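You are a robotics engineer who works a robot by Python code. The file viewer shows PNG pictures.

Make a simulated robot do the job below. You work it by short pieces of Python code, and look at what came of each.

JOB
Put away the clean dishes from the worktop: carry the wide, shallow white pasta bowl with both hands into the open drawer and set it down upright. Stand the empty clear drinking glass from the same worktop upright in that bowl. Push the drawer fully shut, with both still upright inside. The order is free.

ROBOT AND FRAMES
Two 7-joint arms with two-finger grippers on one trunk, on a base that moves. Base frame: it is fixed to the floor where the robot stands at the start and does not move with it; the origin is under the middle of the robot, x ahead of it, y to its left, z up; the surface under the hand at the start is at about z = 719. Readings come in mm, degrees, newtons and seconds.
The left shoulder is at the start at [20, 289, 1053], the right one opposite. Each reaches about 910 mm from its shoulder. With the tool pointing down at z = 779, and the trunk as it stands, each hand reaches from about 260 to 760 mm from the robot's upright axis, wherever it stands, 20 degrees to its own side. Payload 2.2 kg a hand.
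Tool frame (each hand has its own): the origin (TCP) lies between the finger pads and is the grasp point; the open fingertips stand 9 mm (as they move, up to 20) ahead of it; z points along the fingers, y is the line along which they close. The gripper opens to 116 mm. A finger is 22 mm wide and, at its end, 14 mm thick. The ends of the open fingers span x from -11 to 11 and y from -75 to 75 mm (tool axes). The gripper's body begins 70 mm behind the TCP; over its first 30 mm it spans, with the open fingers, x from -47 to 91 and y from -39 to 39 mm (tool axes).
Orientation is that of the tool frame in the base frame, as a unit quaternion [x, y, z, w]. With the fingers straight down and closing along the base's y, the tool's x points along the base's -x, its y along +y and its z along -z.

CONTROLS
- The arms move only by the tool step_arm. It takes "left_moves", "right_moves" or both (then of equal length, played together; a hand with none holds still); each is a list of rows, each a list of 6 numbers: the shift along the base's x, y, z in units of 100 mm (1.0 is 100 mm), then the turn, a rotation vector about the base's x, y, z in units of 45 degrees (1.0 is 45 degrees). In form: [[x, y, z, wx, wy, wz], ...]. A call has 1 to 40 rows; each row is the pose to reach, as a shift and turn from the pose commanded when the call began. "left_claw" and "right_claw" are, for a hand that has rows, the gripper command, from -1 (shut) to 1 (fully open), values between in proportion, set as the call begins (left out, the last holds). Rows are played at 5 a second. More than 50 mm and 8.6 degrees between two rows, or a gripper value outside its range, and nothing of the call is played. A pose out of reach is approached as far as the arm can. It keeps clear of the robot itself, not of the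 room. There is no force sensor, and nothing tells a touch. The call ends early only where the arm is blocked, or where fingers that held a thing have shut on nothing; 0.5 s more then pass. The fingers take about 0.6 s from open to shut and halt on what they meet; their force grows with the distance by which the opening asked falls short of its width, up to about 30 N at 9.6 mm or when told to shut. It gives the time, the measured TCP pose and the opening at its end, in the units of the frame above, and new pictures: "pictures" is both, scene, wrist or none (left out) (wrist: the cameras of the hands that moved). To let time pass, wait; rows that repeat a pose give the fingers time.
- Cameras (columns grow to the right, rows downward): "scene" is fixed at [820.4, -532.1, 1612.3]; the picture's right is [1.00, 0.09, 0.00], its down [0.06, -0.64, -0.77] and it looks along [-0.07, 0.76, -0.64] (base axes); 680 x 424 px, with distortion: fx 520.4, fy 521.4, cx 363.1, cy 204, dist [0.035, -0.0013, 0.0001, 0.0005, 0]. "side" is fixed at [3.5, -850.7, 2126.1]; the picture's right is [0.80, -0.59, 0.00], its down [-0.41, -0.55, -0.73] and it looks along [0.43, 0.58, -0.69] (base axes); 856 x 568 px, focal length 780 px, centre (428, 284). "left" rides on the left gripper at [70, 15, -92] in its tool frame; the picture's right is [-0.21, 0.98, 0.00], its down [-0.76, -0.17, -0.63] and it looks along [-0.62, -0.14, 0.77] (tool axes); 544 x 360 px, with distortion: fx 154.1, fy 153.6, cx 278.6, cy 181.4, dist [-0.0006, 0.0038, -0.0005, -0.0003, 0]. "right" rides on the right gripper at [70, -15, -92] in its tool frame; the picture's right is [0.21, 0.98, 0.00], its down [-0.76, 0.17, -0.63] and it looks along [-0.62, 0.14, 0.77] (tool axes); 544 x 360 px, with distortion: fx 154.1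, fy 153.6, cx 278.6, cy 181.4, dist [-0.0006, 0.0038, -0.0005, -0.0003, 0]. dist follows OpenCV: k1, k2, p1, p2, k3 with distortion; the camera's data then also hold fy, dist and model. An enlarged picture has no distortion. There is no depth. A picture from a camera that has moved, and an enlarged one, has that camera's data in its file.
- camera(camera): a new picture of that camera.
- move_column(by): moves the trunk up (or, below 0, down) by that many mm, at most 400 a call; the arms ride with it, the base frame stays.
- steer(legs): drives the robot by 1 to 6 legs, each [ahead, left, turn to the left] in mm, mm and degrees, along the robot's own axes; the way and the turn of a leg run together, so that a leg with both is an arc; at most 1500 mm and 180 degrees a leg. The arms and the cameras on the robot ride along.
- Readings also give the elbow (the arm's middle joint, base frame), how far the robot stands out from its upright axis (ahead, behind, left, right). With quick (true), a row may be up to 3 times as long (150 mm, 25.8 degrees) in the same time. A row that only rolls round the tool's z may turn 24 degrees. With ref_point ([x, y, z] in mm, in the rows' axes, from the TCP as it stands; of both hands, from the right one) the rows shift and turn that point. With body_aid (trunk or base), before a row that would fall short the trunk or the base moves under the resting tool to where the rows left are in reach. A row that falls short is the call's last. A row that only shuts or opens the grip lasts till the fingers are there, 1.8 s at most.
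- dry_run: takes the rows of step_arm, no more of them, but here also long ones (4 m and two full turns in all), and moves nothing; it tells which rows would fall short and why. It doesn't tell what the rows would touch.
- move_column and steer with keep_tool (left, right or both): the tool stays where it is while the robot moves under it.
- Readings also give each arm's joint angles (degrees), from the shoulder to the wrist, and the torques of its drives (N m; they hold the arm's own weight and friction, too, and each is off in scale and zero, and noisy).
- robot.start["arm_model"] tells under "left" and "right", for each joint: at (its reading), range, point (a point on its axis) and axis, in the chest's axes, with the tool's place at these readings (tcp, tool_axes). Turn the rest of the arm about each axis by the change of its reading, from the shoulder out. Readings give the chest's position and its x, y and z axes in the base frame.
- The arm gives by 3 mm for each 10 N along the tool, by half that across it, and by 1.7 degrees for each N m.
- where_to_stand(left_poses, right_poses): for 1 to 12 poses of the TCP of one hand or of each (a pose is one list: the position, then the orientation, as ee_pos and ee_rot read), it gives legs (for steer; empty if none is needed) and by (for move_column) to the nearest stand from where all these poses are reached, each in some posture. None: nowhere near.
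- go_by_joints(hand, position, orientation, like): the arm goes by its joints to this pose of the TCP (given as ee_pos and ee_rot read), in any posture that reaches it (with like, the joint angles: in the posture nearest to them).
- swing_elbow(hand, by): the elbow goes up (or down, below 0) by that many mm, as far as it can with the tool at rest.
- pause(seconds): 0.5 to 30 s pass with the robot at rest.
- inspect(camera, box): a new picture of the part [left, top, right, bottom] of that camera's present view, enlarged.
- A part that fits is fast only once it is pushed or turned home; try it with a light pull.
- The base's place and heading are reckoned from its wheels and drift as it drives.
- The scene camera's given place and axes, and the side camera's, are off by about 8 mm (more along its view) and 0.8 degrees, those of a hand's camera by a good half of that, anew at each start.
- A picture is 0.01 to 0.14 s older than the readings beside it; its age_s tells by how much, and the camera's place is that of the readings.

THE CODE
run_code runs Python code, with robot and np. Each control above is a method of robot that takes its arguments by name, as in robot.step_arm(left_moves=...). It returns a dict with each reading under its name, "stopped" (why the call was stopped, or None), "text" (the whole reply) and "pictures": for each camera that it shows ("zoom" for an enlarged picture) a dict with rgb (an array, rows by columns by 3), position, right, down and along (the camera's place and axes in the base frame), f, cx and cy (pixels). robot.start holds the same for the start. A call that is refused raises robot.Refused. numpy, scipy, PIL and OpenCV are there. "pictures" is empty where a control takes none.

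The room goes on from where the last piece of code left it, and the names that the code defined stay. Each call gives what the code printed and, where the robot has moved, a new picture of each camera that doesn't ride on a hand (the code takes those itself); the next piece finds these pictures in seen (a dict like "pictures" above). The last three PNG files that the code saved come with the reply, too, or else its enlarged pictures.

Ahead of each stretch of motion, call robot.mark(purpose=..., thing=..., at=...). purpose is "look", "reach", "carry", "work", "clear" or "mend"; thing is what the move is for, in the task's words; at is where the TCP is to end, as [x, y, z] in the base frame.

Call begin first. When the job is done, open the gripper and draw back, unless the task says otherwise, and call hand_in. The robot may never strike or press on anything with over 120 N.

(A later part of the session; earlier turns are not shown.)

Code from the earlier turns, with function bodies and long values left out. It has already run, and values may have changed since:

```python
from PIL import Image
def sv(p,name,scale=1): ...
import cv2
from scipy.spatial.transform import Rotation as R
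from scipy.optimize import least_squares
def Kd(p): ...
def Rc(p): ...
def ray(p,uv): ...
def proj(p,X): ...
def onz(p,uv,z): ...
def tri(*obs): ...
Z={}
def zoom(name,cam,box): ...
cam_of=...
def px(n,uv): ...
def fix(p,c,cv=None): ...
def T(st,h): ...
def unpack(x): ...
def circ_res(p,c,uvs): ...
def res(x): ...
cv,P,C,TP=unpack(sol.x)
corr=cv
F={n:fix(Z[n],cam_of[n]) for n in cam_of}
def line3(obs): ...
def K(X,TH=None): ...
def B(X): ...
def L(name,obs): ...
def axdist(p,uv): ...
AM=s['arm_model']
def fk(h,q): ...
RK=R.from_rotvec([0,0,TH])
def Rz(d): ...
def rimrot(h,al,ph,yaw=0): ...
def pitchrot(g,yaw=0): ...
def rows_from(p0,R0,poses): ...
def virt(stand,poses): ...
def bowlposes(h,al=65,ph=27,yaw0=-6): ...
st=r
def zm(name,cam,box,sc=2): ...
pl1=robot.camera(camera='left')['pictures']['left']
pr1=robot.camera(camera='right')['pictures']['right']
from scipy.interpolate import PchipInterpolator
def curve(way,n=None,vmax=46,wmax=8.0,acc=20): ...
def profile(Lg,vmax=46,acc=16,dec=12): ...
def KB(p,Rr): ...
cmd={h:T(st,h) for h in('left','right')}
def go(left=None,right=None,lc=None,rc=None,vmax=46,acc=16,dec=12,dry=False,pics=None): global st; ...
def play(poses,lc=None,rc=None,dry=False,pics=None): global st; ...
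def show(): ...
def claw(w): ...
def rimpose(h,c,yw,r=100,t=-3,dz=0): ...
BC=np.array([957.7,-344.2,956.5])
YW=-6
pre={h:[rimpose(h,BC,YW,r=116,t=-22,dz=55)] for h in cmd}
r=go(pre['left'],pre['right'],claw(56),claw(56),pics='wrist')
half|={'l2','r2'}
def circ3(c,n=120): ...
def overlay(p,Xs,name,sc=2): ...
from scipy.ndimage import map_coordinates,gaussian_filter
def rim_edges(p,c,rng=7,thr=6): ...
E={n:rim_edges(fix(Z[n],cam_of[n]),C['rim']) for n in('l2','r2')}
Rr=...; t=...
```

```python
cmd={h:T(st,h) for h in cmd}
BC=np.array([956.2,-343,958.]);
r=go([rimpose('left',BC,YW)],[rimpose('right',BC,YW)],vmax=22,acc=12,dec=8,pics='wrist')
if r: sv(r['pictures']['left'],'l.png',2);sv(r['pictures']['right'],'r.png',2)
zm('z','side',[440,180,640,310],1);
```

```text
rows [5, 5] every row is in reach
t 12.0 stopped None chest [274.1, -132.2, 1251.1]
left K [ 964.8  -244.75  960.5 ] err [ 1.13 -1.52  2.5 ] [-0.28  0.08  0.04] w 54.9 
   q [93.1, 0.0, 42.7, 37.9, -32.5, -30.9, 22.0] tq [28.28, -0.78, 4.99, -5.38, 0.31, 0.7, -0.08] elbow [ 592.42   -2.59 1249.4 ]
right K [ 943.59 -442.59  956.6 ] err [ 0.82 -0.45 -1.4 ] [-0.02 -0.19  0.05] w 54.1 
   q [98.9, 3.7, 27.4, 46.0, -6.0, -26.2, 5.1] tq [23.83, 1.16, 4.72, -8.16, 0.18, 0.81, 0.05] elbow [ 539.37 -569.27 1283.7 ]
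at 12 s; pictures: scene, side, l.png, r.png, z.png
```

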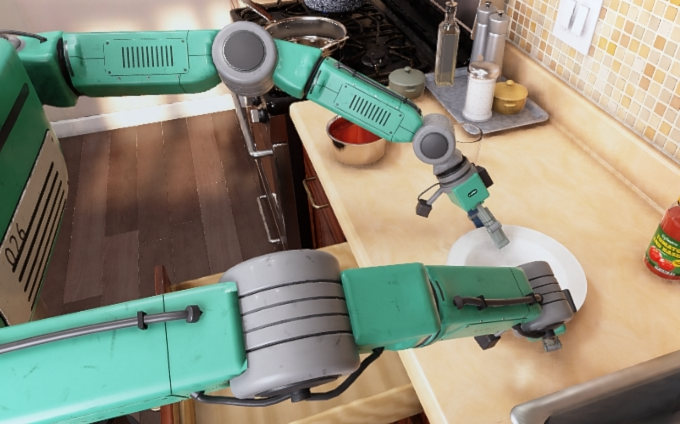

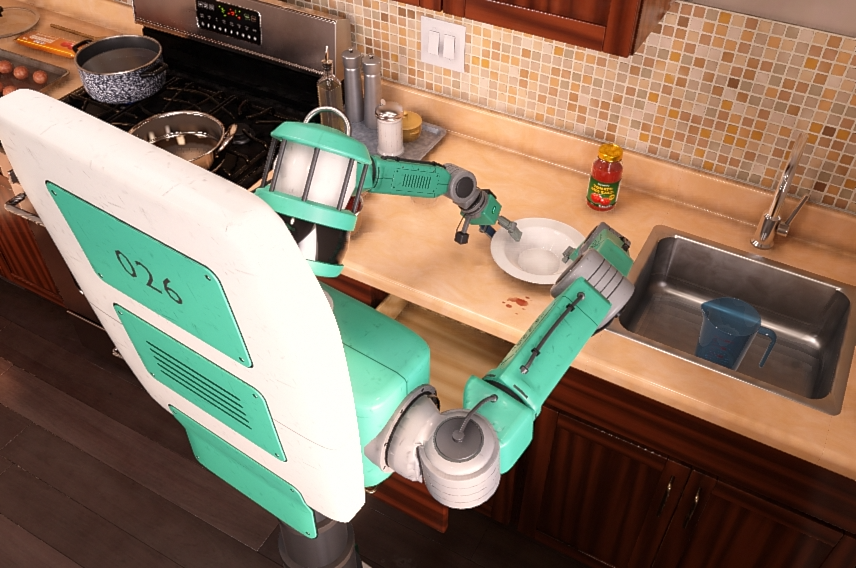

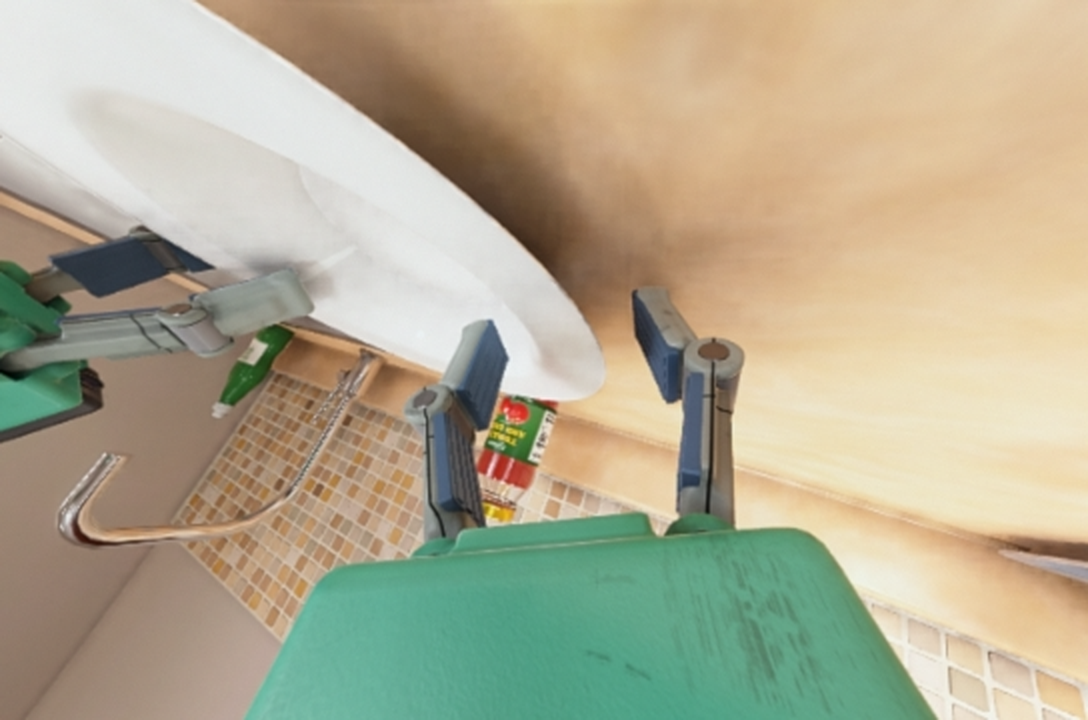

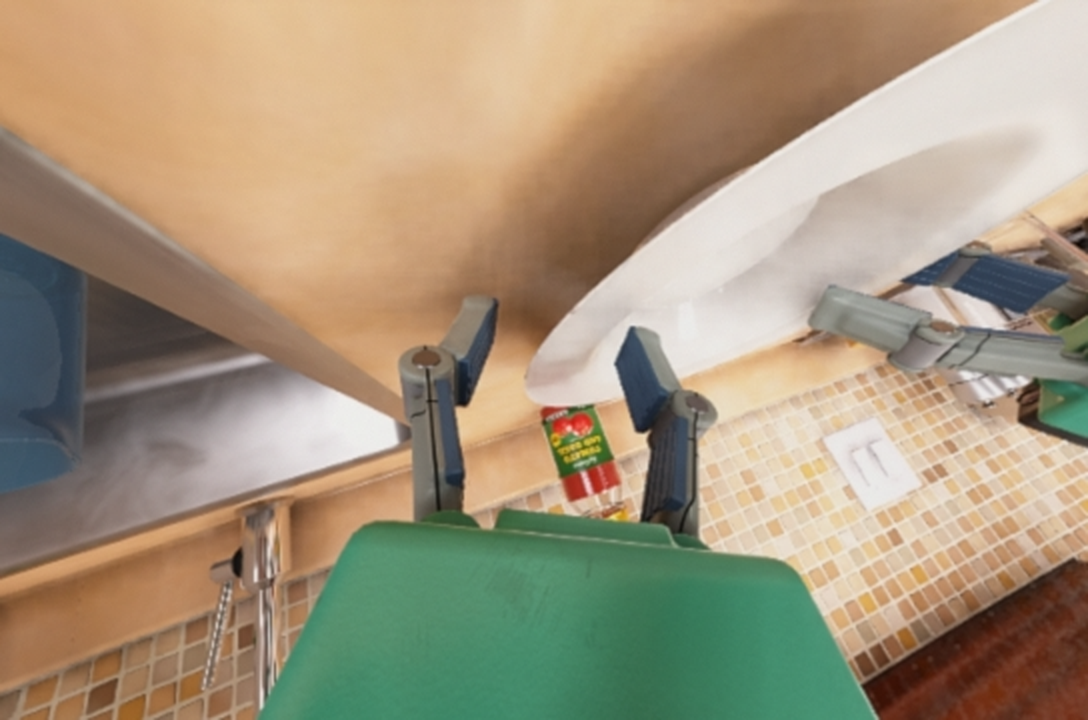

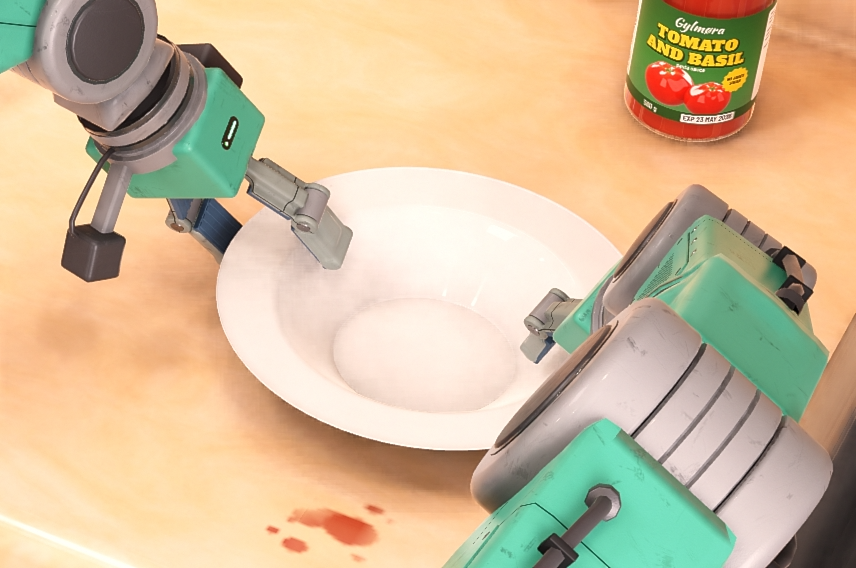

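```python
def rimfit(pics,c0,rng=7):
    out={}
    for h in('left','right'):
        p=fix(pics[h],h);c=np.array(c0,float)
        for it in range(2):
            e=rim_edges(p,[*c,115],rng=rng if it==0 else 3.5)
            so=least_squares(lambda c:circ_res(p,[*c,115],e),c,loss='soft_l1',f_scale=.5);c=so.x
        t,Rr=T(st,h);sg=1 if h=='left' else -1
        Xo=Rr.inv().apply(circ3([*c,115],360)-t);Xi=Rr.inv().apply(circ3([c[0],c[1],c[2]-2.6,84.5],360)-t)
        print(h,len(e),'centre',K(c),np.median(abs(so.fun)).round(2),'edge in tool',Xo[np.argmax(sg*Xo[:,1])],'knee',Xi[np.argmax(sg*Xi[:,1])])
        overlay(p,[circ3([*c,115]),circ3([c[0],c[1],c[2]-2.6,84.5])],h+'.png');out[h]=c
    return out
rimfit(st['pictures'],B([956,-343,958]));
```

```text
left 88 centre [ 954.17 -343.17  961.06] 0.31 edge in tool [-2.56 14.23 -6.94] knee [  4.3  -12.24   6.83]
right 100 centre [ 955.97 -342.81  957.3 ] 0.31 edge in tool [ -5.27 -12.83  -4.88] knee [ 1.78 13.71  8.64]
at 12 s; pictures: left.png, right.png
```

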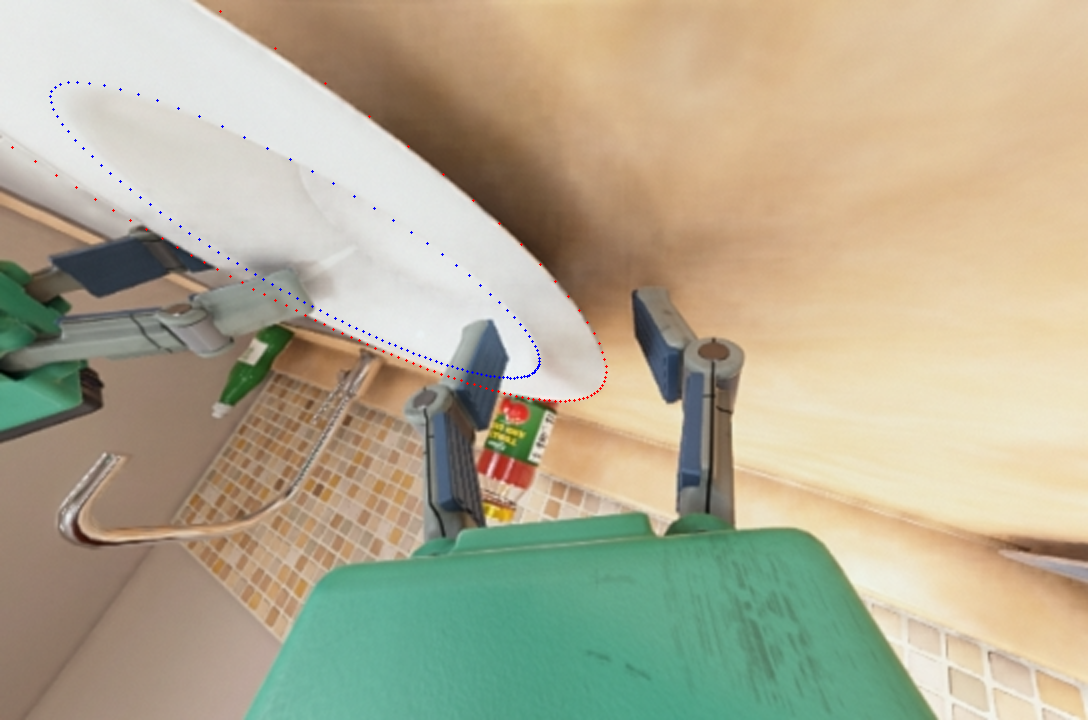

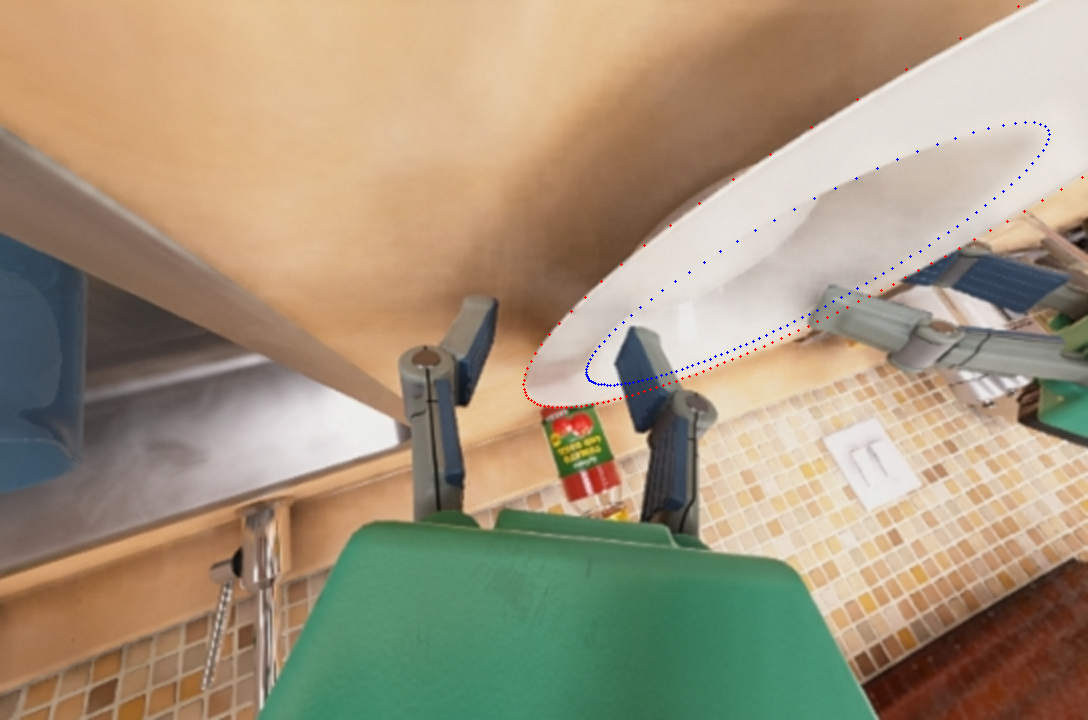

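```python
st3=st
r=play({h:[cmd[h]] for h in cmd},-1,-1,pics='wrist')
rimfit(st['pictures'],B([956,-343,958]));zm('z','side',[440,180,640,310],1);
```

```text
rows [1, 1] every row is in reach
t 12.9 stopped None chest [272.3, -134.4, 1251.2]
left K [ 962.22 -249.4   962.8 ] err [-1.45 -6.16  4.8 ] [-1.54  0.27  0.26] w 24.3 
   q [92.8, 0.1, 43.8, 37.5, -31.8, -31.0, 21.4] tq [24.54, 4.88, 1.01, -5.27, -1.07, -0.24, -0.55] elbow [ 592.17   -7.21 1245.  ]
right K [ 942.75 -440.33  959.5 ] err [-0.01  1.81  1.5 ] [ 1.86 -0.18  0.11] w 23.9 
   q [98.4, 4.2, 28.9, 45.6, -5.3, -26.4, 4.3] tq [21.58, 4.55, 1.46, -8.38, -0.85, 0.64, -0.5] elbow [ 537.15 -571.22 1279.4 ]
left 61 centre [ 944.24 -344.19  962.94] 0.48 edge in tool [  3.68  16.84 -11.47] knee [10.9  -9.28  2.76]
right 80 centre [ 954.39 -345.12  957.52] 0.31 edge in tool [ -5.07 -17.93  -5.12] knee [2.34 8.1  9.18]
at 13 s; pictures: scene, side, left.png, right.png, z.png
```

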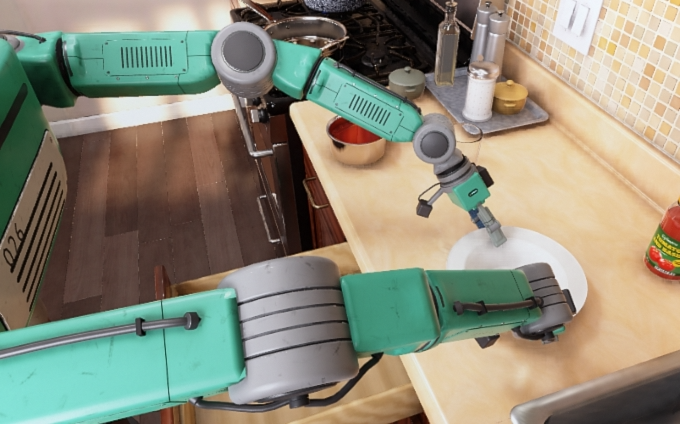

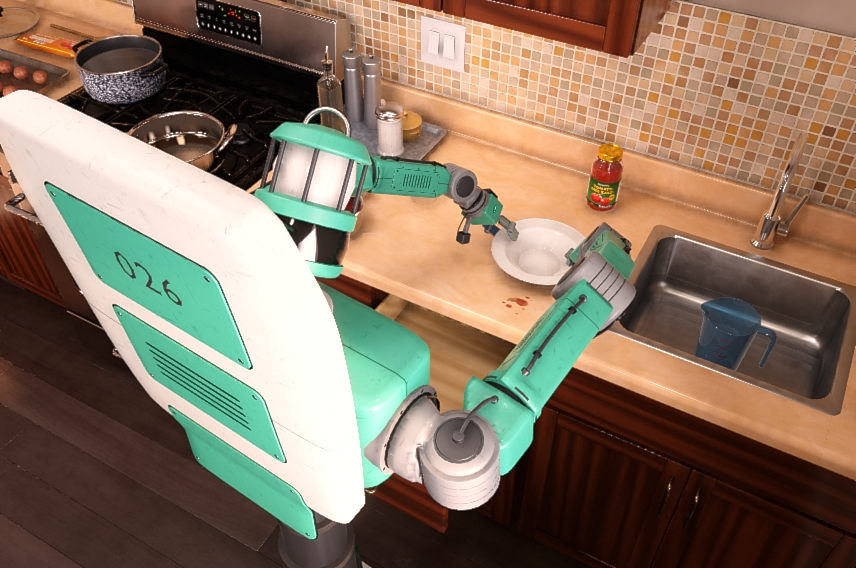

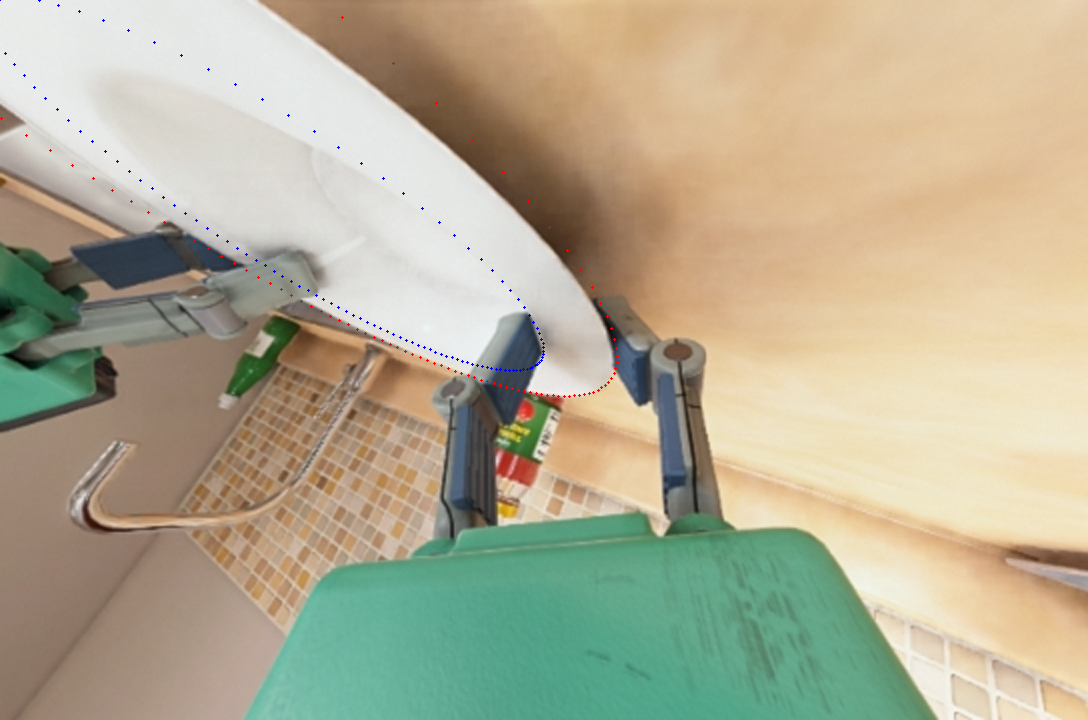

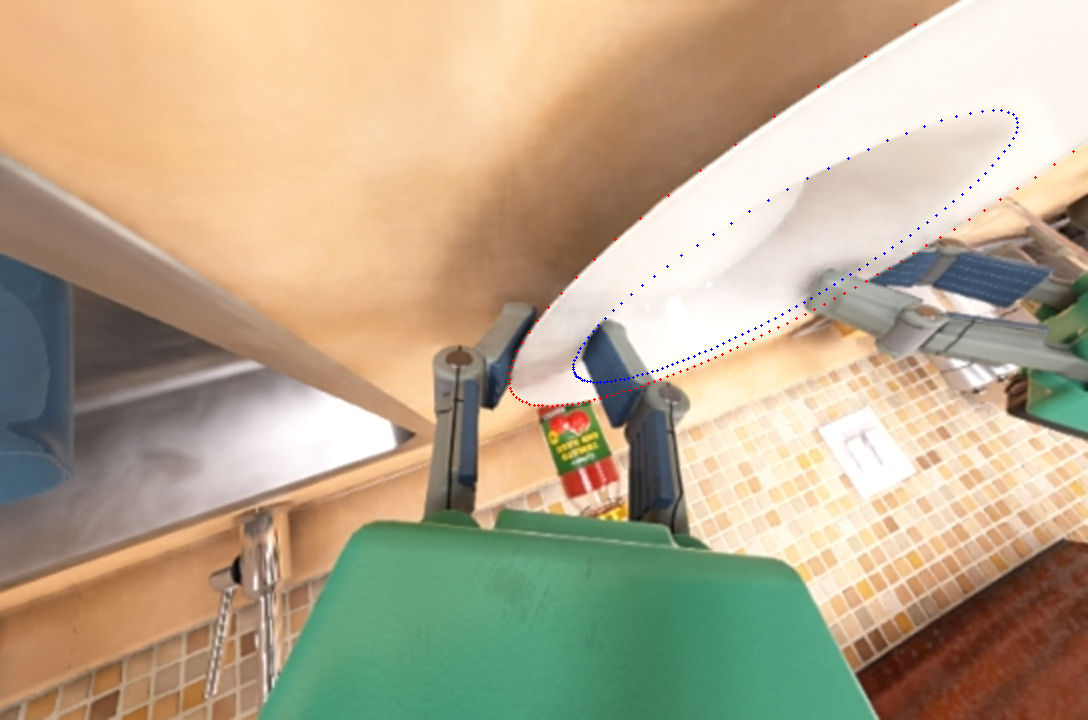

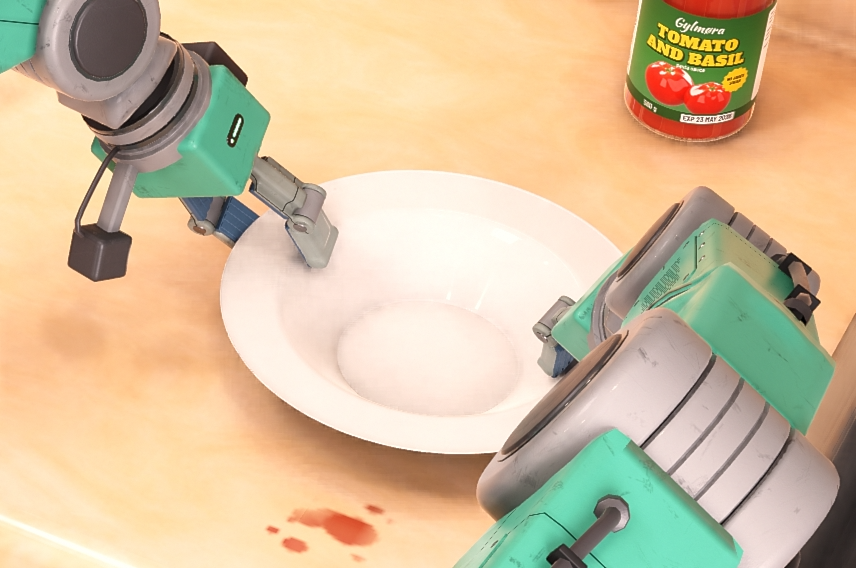

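```python
st4=st
bowl=(BC.copy(),Rz(YW))
def carry(way,vmax=40,acc=10,dec=10,dry=False,pics='wrist'):
    global bowl
    g,Lg=curve([bowl]+[(np.array(c,float),Rz(y)) for c,y in way])
    ps=[g(a) for a in profile(Lg,vmax,acc,dec)]
    poses={h:[KB(*rimpose(h,c,np.degrees(Rr.as_rotvec()[2]))) for c,Rr in ps] for h in cmd}
    r=play(poses,dry=dry,pics=pics)
    if r: bowl=ps[-1]
    if dry: print(np.array([p[0] for p in ps]))
    return r
robot.mark(purpose='carry',thing='white pasta bowl',at=[float(a) for a in B(rimpose('right',[560,-217,765],0)[0])])
r=carry([(BC+[-2,0,20],YW),(BC+[-20,2,48],YW)],vmax=18,acc=8,dec=8)
def blend(a,b,name,sc=2):
    Image.fromarray(cv2.resize((np.asarray(a['rgb'])/2+np.asarray(b['rgb'])/2).astype(np.uint8),None,fx=sc,fy=sc,interpolation=cv2.INTER_CUBIC)).save(name)
for h in cmd: blend(st4['pictures'][h],st['pictures'][h],h+'.png')
zm('z','side',[440,180,640,310],1);
```

```text
rows [6, 6] every row is in reach
t 14.5 stopped None chest [274.1, -131.7, 1251.7]
left K [ 943.8  -245.88 1006.3 ] err [ 0.14 -4.65  0.3 ] [-2.11  0.67  0.41] w 24.3 
   q [102.4, 4.1, 41.5, 52.8, -34.6, -27.0, 29.7] tq [29.97, 3.3, 3.93, -7.41, -0.91, 0.41, -0.7] elbow [ 592.97   23.02 1307.6 ]
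right K [ 922.79 -436.11 1005.3 ] err [ 0.03  4.03 -0.7 ] [ 2.09 -0.15 -0.3 ] w 23.5 
   q [108.2, 6.3, 27.0, 59.2, -5.2, -22.3, 7.5] tq [24.09, 3.41, 2.12, -9.77, -0.85, 0.79, -0.59] elbow [ 526.06 -578.34 1339.  ]
at 14 s; pictures: scene, side, left.png, right.png, z.png
```

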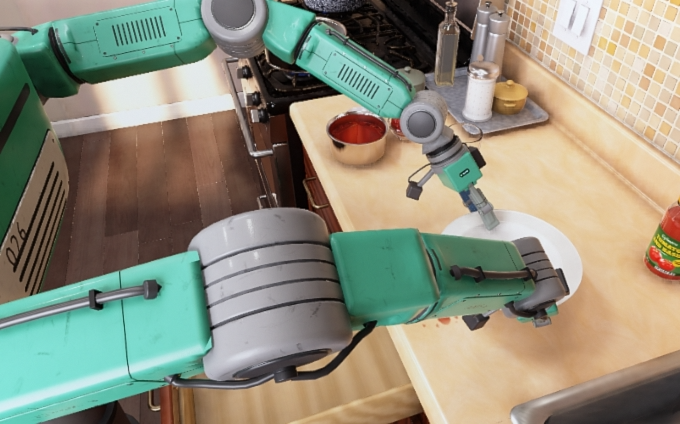

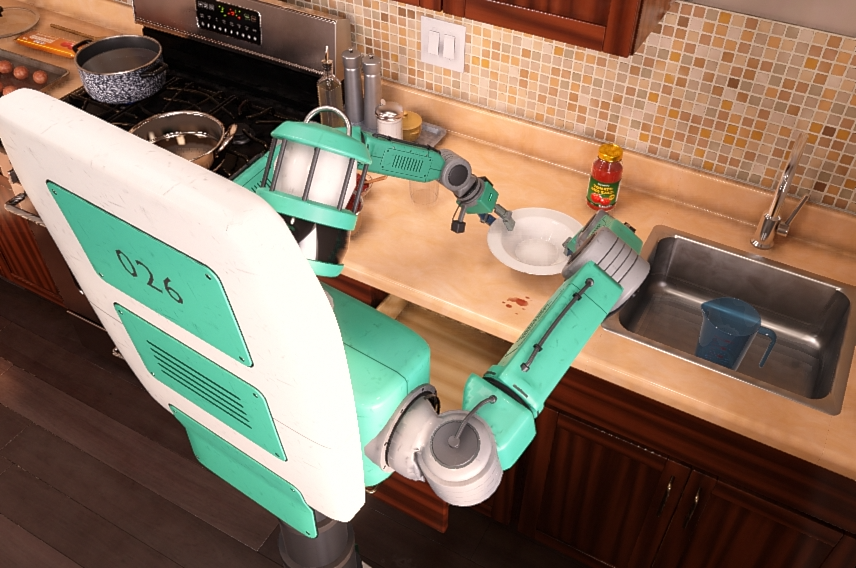

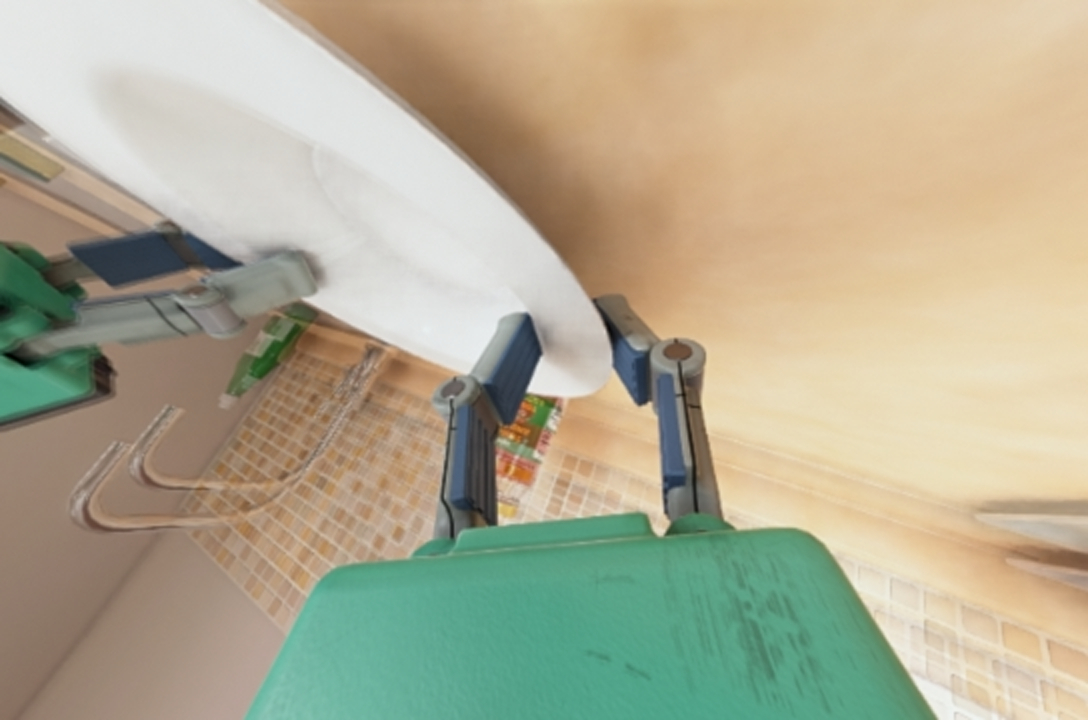

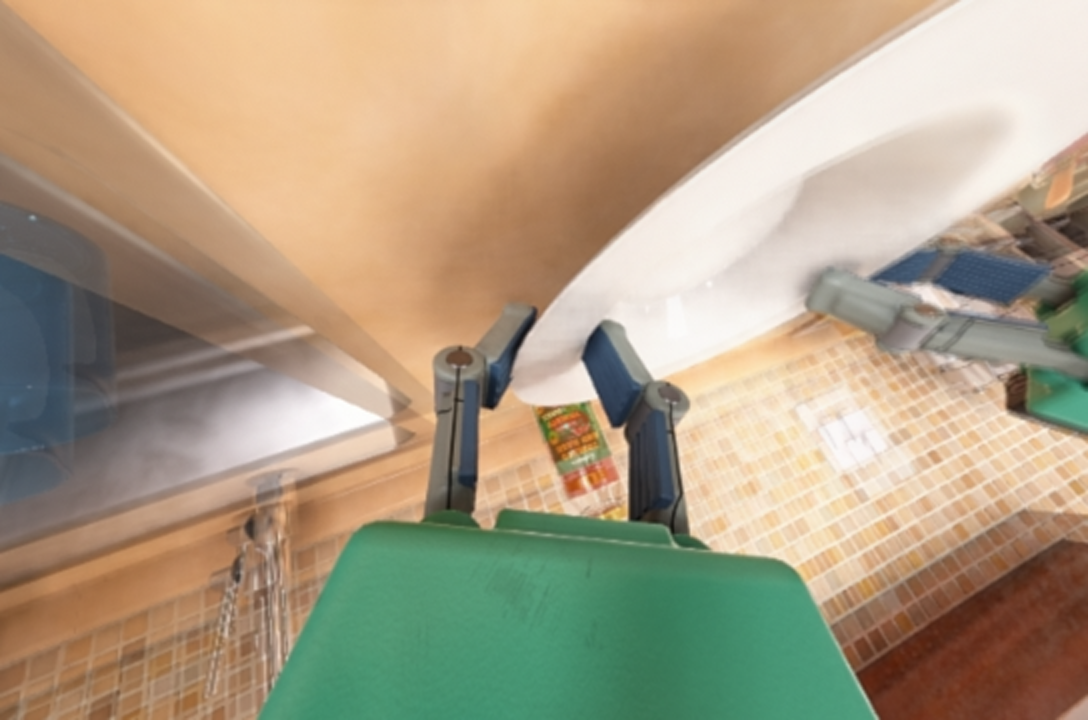

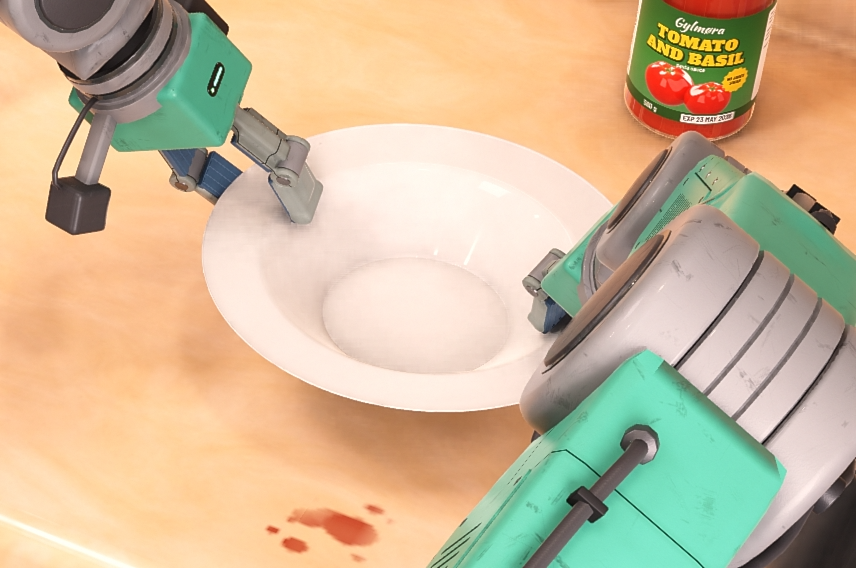

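```python
st5=st
way=[((800,-320,1006),-5),((680,-296,1003),-4),((612,-276,980),-3),((585,-252,925),-2),((570,-226,865),-.5),((566,-217,825),0)]
def swd(h,p,Rr):
    Cx=np.array(st['chest axes']).T;sh=np.array(st['chest position'])+Cx@np.array(AM[h]['point'][1])
    return np.linalg.norm(B(np.array(p)+Rr.apply([0,0,-207.6]))-sh)
print([[round(swd(h,*rimpose(h,c,y))) for c,y in way] for h in cmd])
if min(swd('left',*rimpose('left',c,y)) for c,y in way)>295:
    r=carry(way,vmax=28,acc=8,dec=5)
    if r: sv(r['pictures']['left'],'l.png',2);sv(r['pictures']['right'],'r.png',2)
```

```text
[[520, 400, 337, 325, 337, 359], [512, 401, 348, 353, 382, 407]]
rows [23, 23] every row is in reach
t 19.3 stopped None chest [270.4, -131.6, 1252.5]
left K [ 562.62 -119.32  827.2 ] err [-0.38 -2.32  2.2 ] [-2.66  0.27 -0.01] w 23.8 
   q [103.8, -6.6, 8.0, 129.1, -13.7, 59.5, 29.6] tq [18.71, 2.47, -3.15, 2.83, 1.0, 0.22, -0.79] elbow [ 583.74  -30.08 1308.2 ]
right K [ 561.8  -311.34  824.7 ] err [-1.2   5.66 -0.3 ] [ 2.18 -0.04 -0.43] w 23.0 
   q [102.7, -7.4, 21.6, 119.7, -5.3, 46.9, 12.9] tq [16.18, 4.31, -0.13, 0.55, 0.42, 0.94, -0.66] elbow [ 539.17 -500.05 1303.2 ]
at 19 s; pictures: scene, side, l.png, r.png
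```

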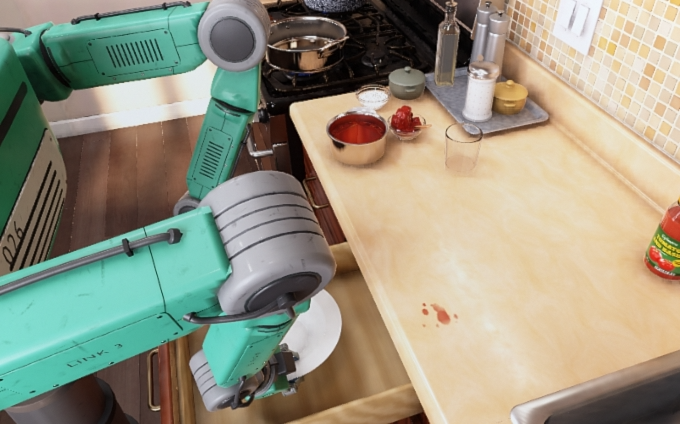

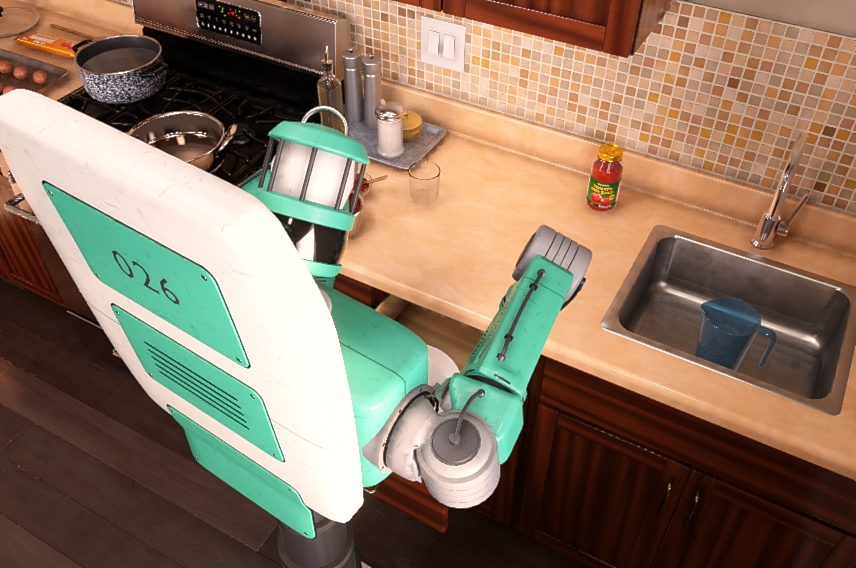

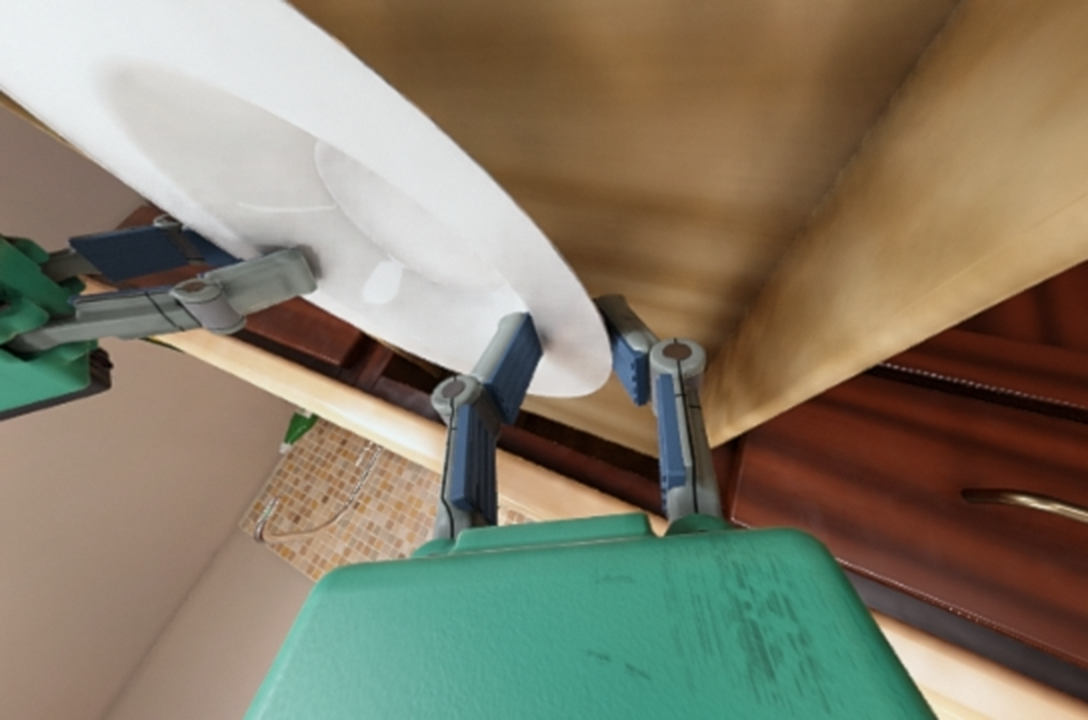

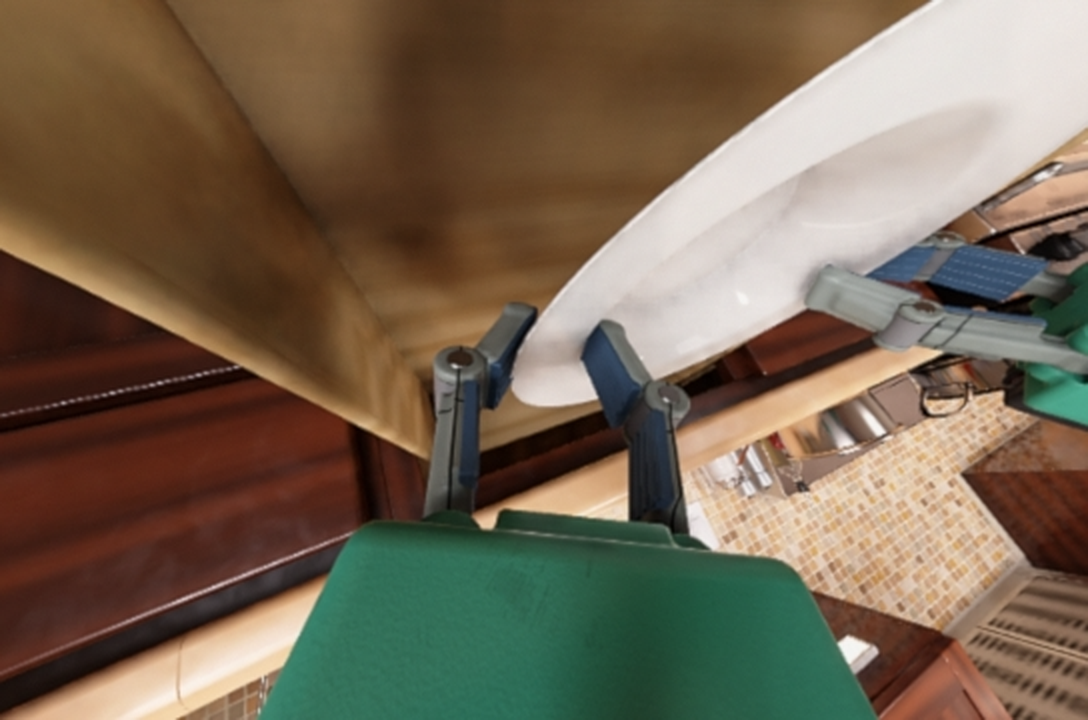

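```python
st6=st
for n,p,c in(('l6',st['pictures']['left'],'left'),('r6',st['pictures']['right'],'right'),('l1',pl1,'left'),('r1',pr1,'right')):
    Z[n]=p;cam_of[n]=c;half.add(n);F[n]=fix(p,c)
def Lu(name,obs,ax=0):
    # line parallel to kitchen axis ax
    oth=[i for i in range(3) if i!=ax];A=[];b=[];w=[]
    for n,uvs in obs.items():
        for uv in uvs:
            o,v=ray(F[n],px(n,uv));o=K(o)[oth];v=K(v)[oth];nn=np.array([v[1],-v[0]])/np.linalg.norm(v);A.append(nn);b.append(nn@o)
    A=np.array(A);b=np.array(b);x=np.linalg.lstsq(A,b,rcond=None)[0];print(name,x,(A@x-b).round(1))
Lu('left floor',{'l6':[(960,0),(860,145),(740,320)],'r1':[(868,0),(722,293)],'ds':[(124,185),(503,88)],'rd':[(723,163),(683,595)],'dd':[(213,268),(383,66)]})
Lu('right floor',{'r6':[(165,0),(300,200),(400,350)],'l1':[(213,75),(398,325)],'ld':[(366,353),(667,584)],'rd':[(279,267),(396,655)]})
Lu('left top outer',{'l6':[(1087,260),(715,447)],'r1':[(937,0),(758,297)],'ds':[(95,120),(475,26)],'rd':[(804,136),(737,565)],'dd':[(160,246),(345,33)]})
Lu('right top outer',{'r6':[(0,248),(428,459)],'l1':[(122,62),(365,336)],'r1':[(553,0),(532,270)],'rd':[(236,270),(376,668)],'ld':[(298,397),(618,615)]})
def onu(p,uv,u):
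    o,v=ray(p,uv);o=K(o);v=K(v);return o+v*(u-o[0])/v[0]
print('rail lower edge',[onu(F['l6'],px('l6',uv),775) for uv in [(515,428),(655,480)]],[onu(F['r6'],px('r6',uv),775) for uv in [(482,478),(625,428)]])
print('worktop lower edge',[onu(F['l6'],px('l6',uv),750) for uv in [(500,448),(660,514)]],[onu(F['r6'],px('r6',uv),750) for uv in [(482,509),(625,451)]])
zm('za','left',[150,150,400,280]);zm('zb','right',[180,160,400,280]);
blend(st4['pictures']['left'],st['pictures']['left'],'left.png')
```

```text
left floor [-41.27 715.31] [ 0.2  0.4 -0.4  0.6  3.   0.9 -2.1 -1.1  0.3  1.  -2.9]
right floor [-394.91  714.61] [ 0.6  0.4  0.6  2.5 -8.   3.8  0.7  1.4 -1.9]
left top outer [-31.1  805.26] [ 1.8  1.2  0.5 -0.6 -1.  -1.5 -0.3  1.3  0.5 -1.9]
right top outer [-404.08  805.21] [-0.1  0.3 -1.8 -3.2  0.1 -1.5  0.8  1.9  2.2  1.3]
rail lower edge [array([ 775.  , -211.43,  845.89]), array([775.  , -63.89, 844.08])] [array([ 775.  , -356.9 ,  844.11]), array([ 775.  , -199.39,  848.12])]
worktop lower edge [array([ 750.  , -207.54,  870.26]), array([750.  , -55.28, 869.69])] [array([ 750.  , -363.06,  869.25]), array([ 750.  , -221.21,  869.58])]
at 19 s; pictures: za.png, zb.png, left.png
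```

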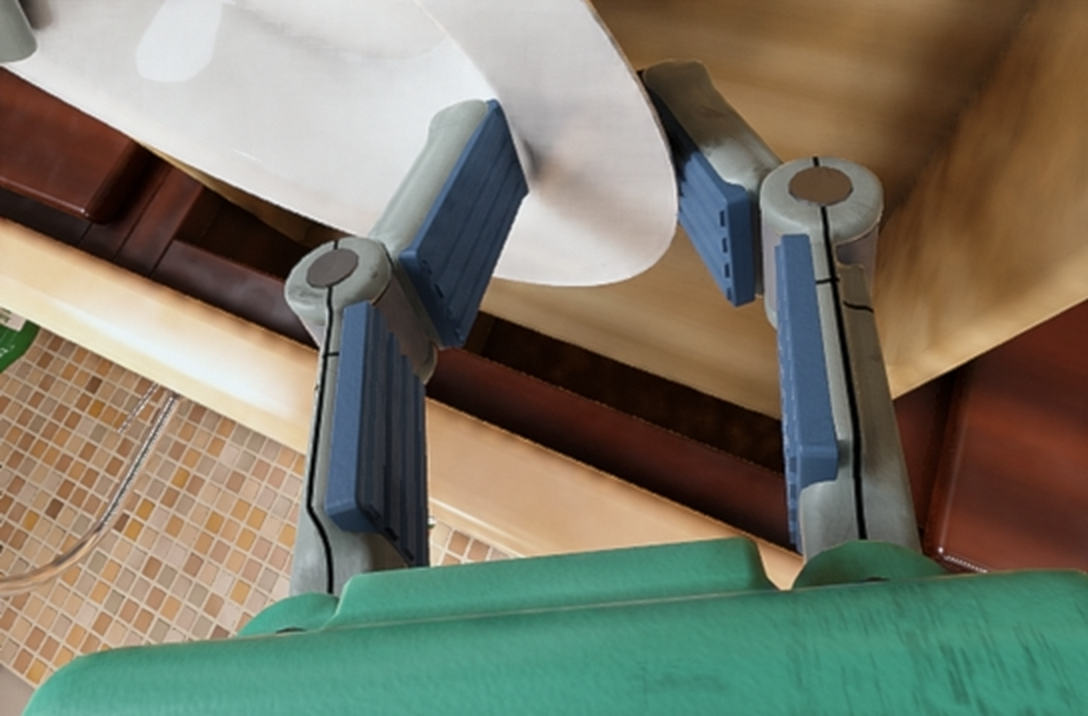

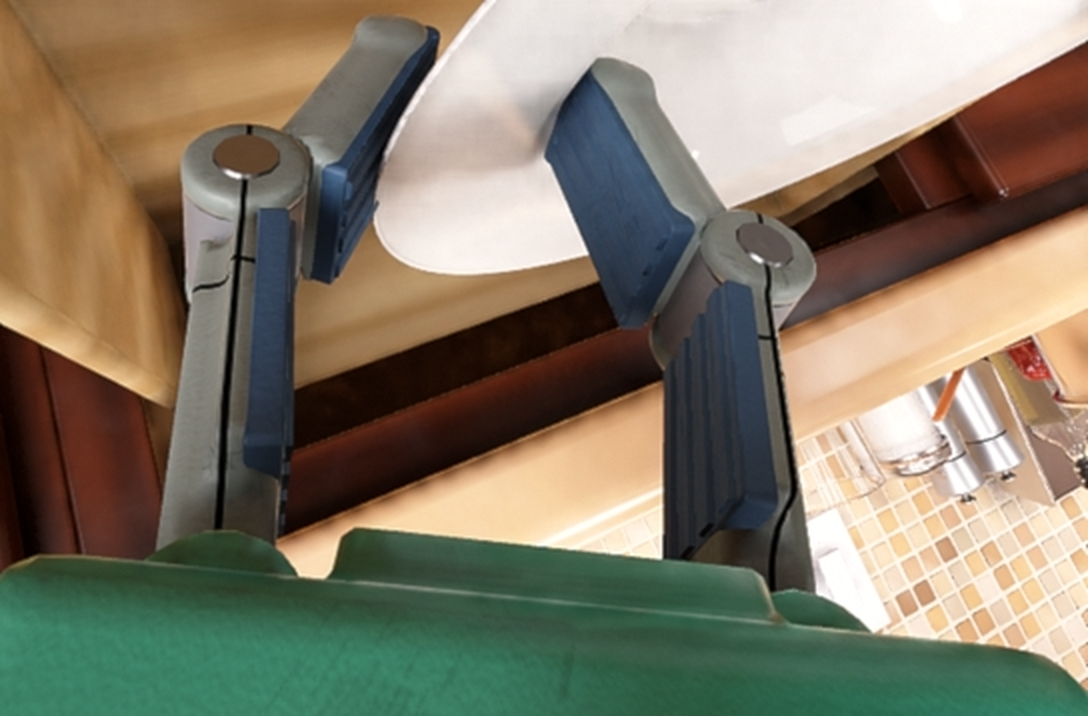

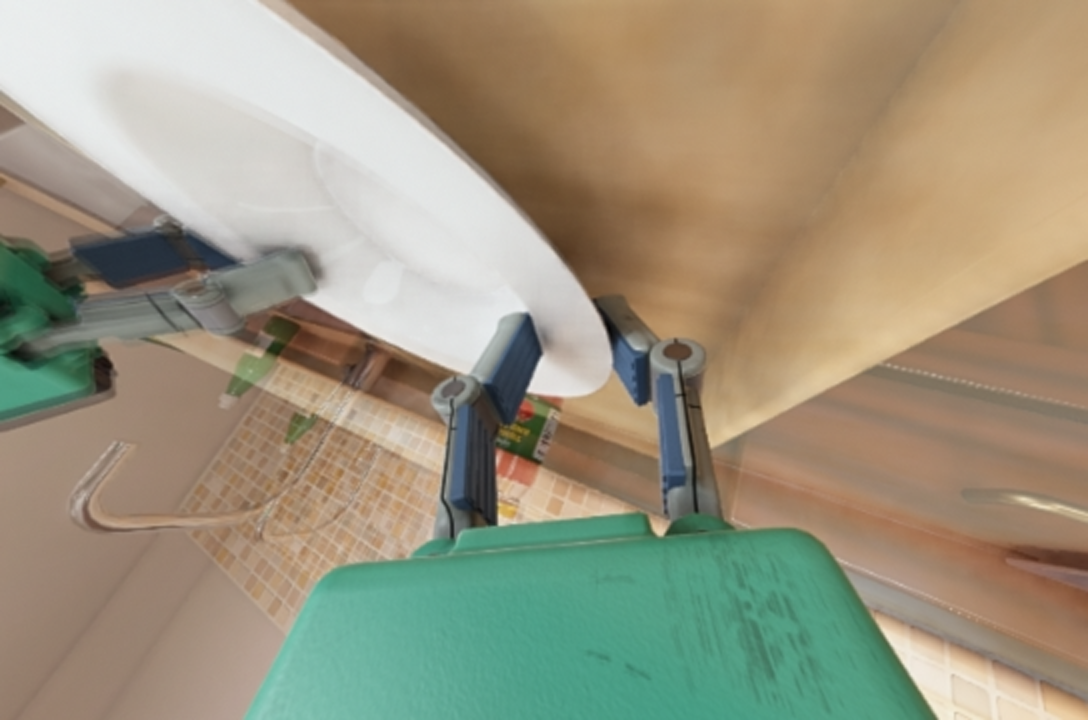

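```python
def wrench(h,stx):
    q=np.array(stx[h+'_joint angles']);p0,R0,_=fk(h,q);J=[]
    for i in range(7):
        d=q.copy();d[i]+=.01;p,Rr,_=fk(h,d);J.append(np.r_[(p-p0)/1000,R.from_matrix(Rr@np.linalg.inv(R0)).as_rotvec()]/np.radians(.01))
    return np.array(J)
r=carry([((568,-218,762),0)],vmax=15,acc=8,dec=4)
for h in cmd:
    J=wrench(h,st);dt=np.array(st[h+'_joint torques'])-np.array(st6[h+'_joint torques'])
    print(h,dt,'force by hand',np.linalg.lstsq(J[:,:3],dt,rcond=None)[0])
sv(r['pictures']['left'],'l.png',2);sv(r['pictures']['right'],'r.png',2)
```

```text
rows [7, 7] every row is in reach
t 21.1 stopped None chest [269.1, -133.1, 1251.7]
left K [ 564.34 -120.11  768.8 ] err [-0.66 -2.11  6.8 ] [-2.57 -0.13 -0.14] w 23.8 
   q [94.4, -7.5, 6.0, 120.0, -14.7, 60.1, 29.7] tq [13.35, 1.87, -3.98, 3.19, 1.59, -1.35, -0.54] elbow [ 587.51  -31.7  1248.  ]
right K [ 563.81 -312.71  765.6 ] err [-1.19  5.29  3.6 ] [ 2.69 -0.15 -0.07] w 23.0 
   q [93.2, -7.3, 19.2, 110.8, -9.2, 46.5, 12.9] tq [14.12, 1.59, -1.24, 1.6, 0.93, -0.35, -0.63] elbow [ 542.29 -502.37 1244.5 ]
left [-5.36 -0.6  -0.83  0.36  0.59 -1.57  0.25] force by hand [ -0.89  -0.76 -14.06]
right [-2.06 -2.72 -1.11  1.05  0.51 -1.29  0.03] force by hand [-2.    1.46 -5.17]
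at 21 s; pictures: scene, side, l.png, r.png
```

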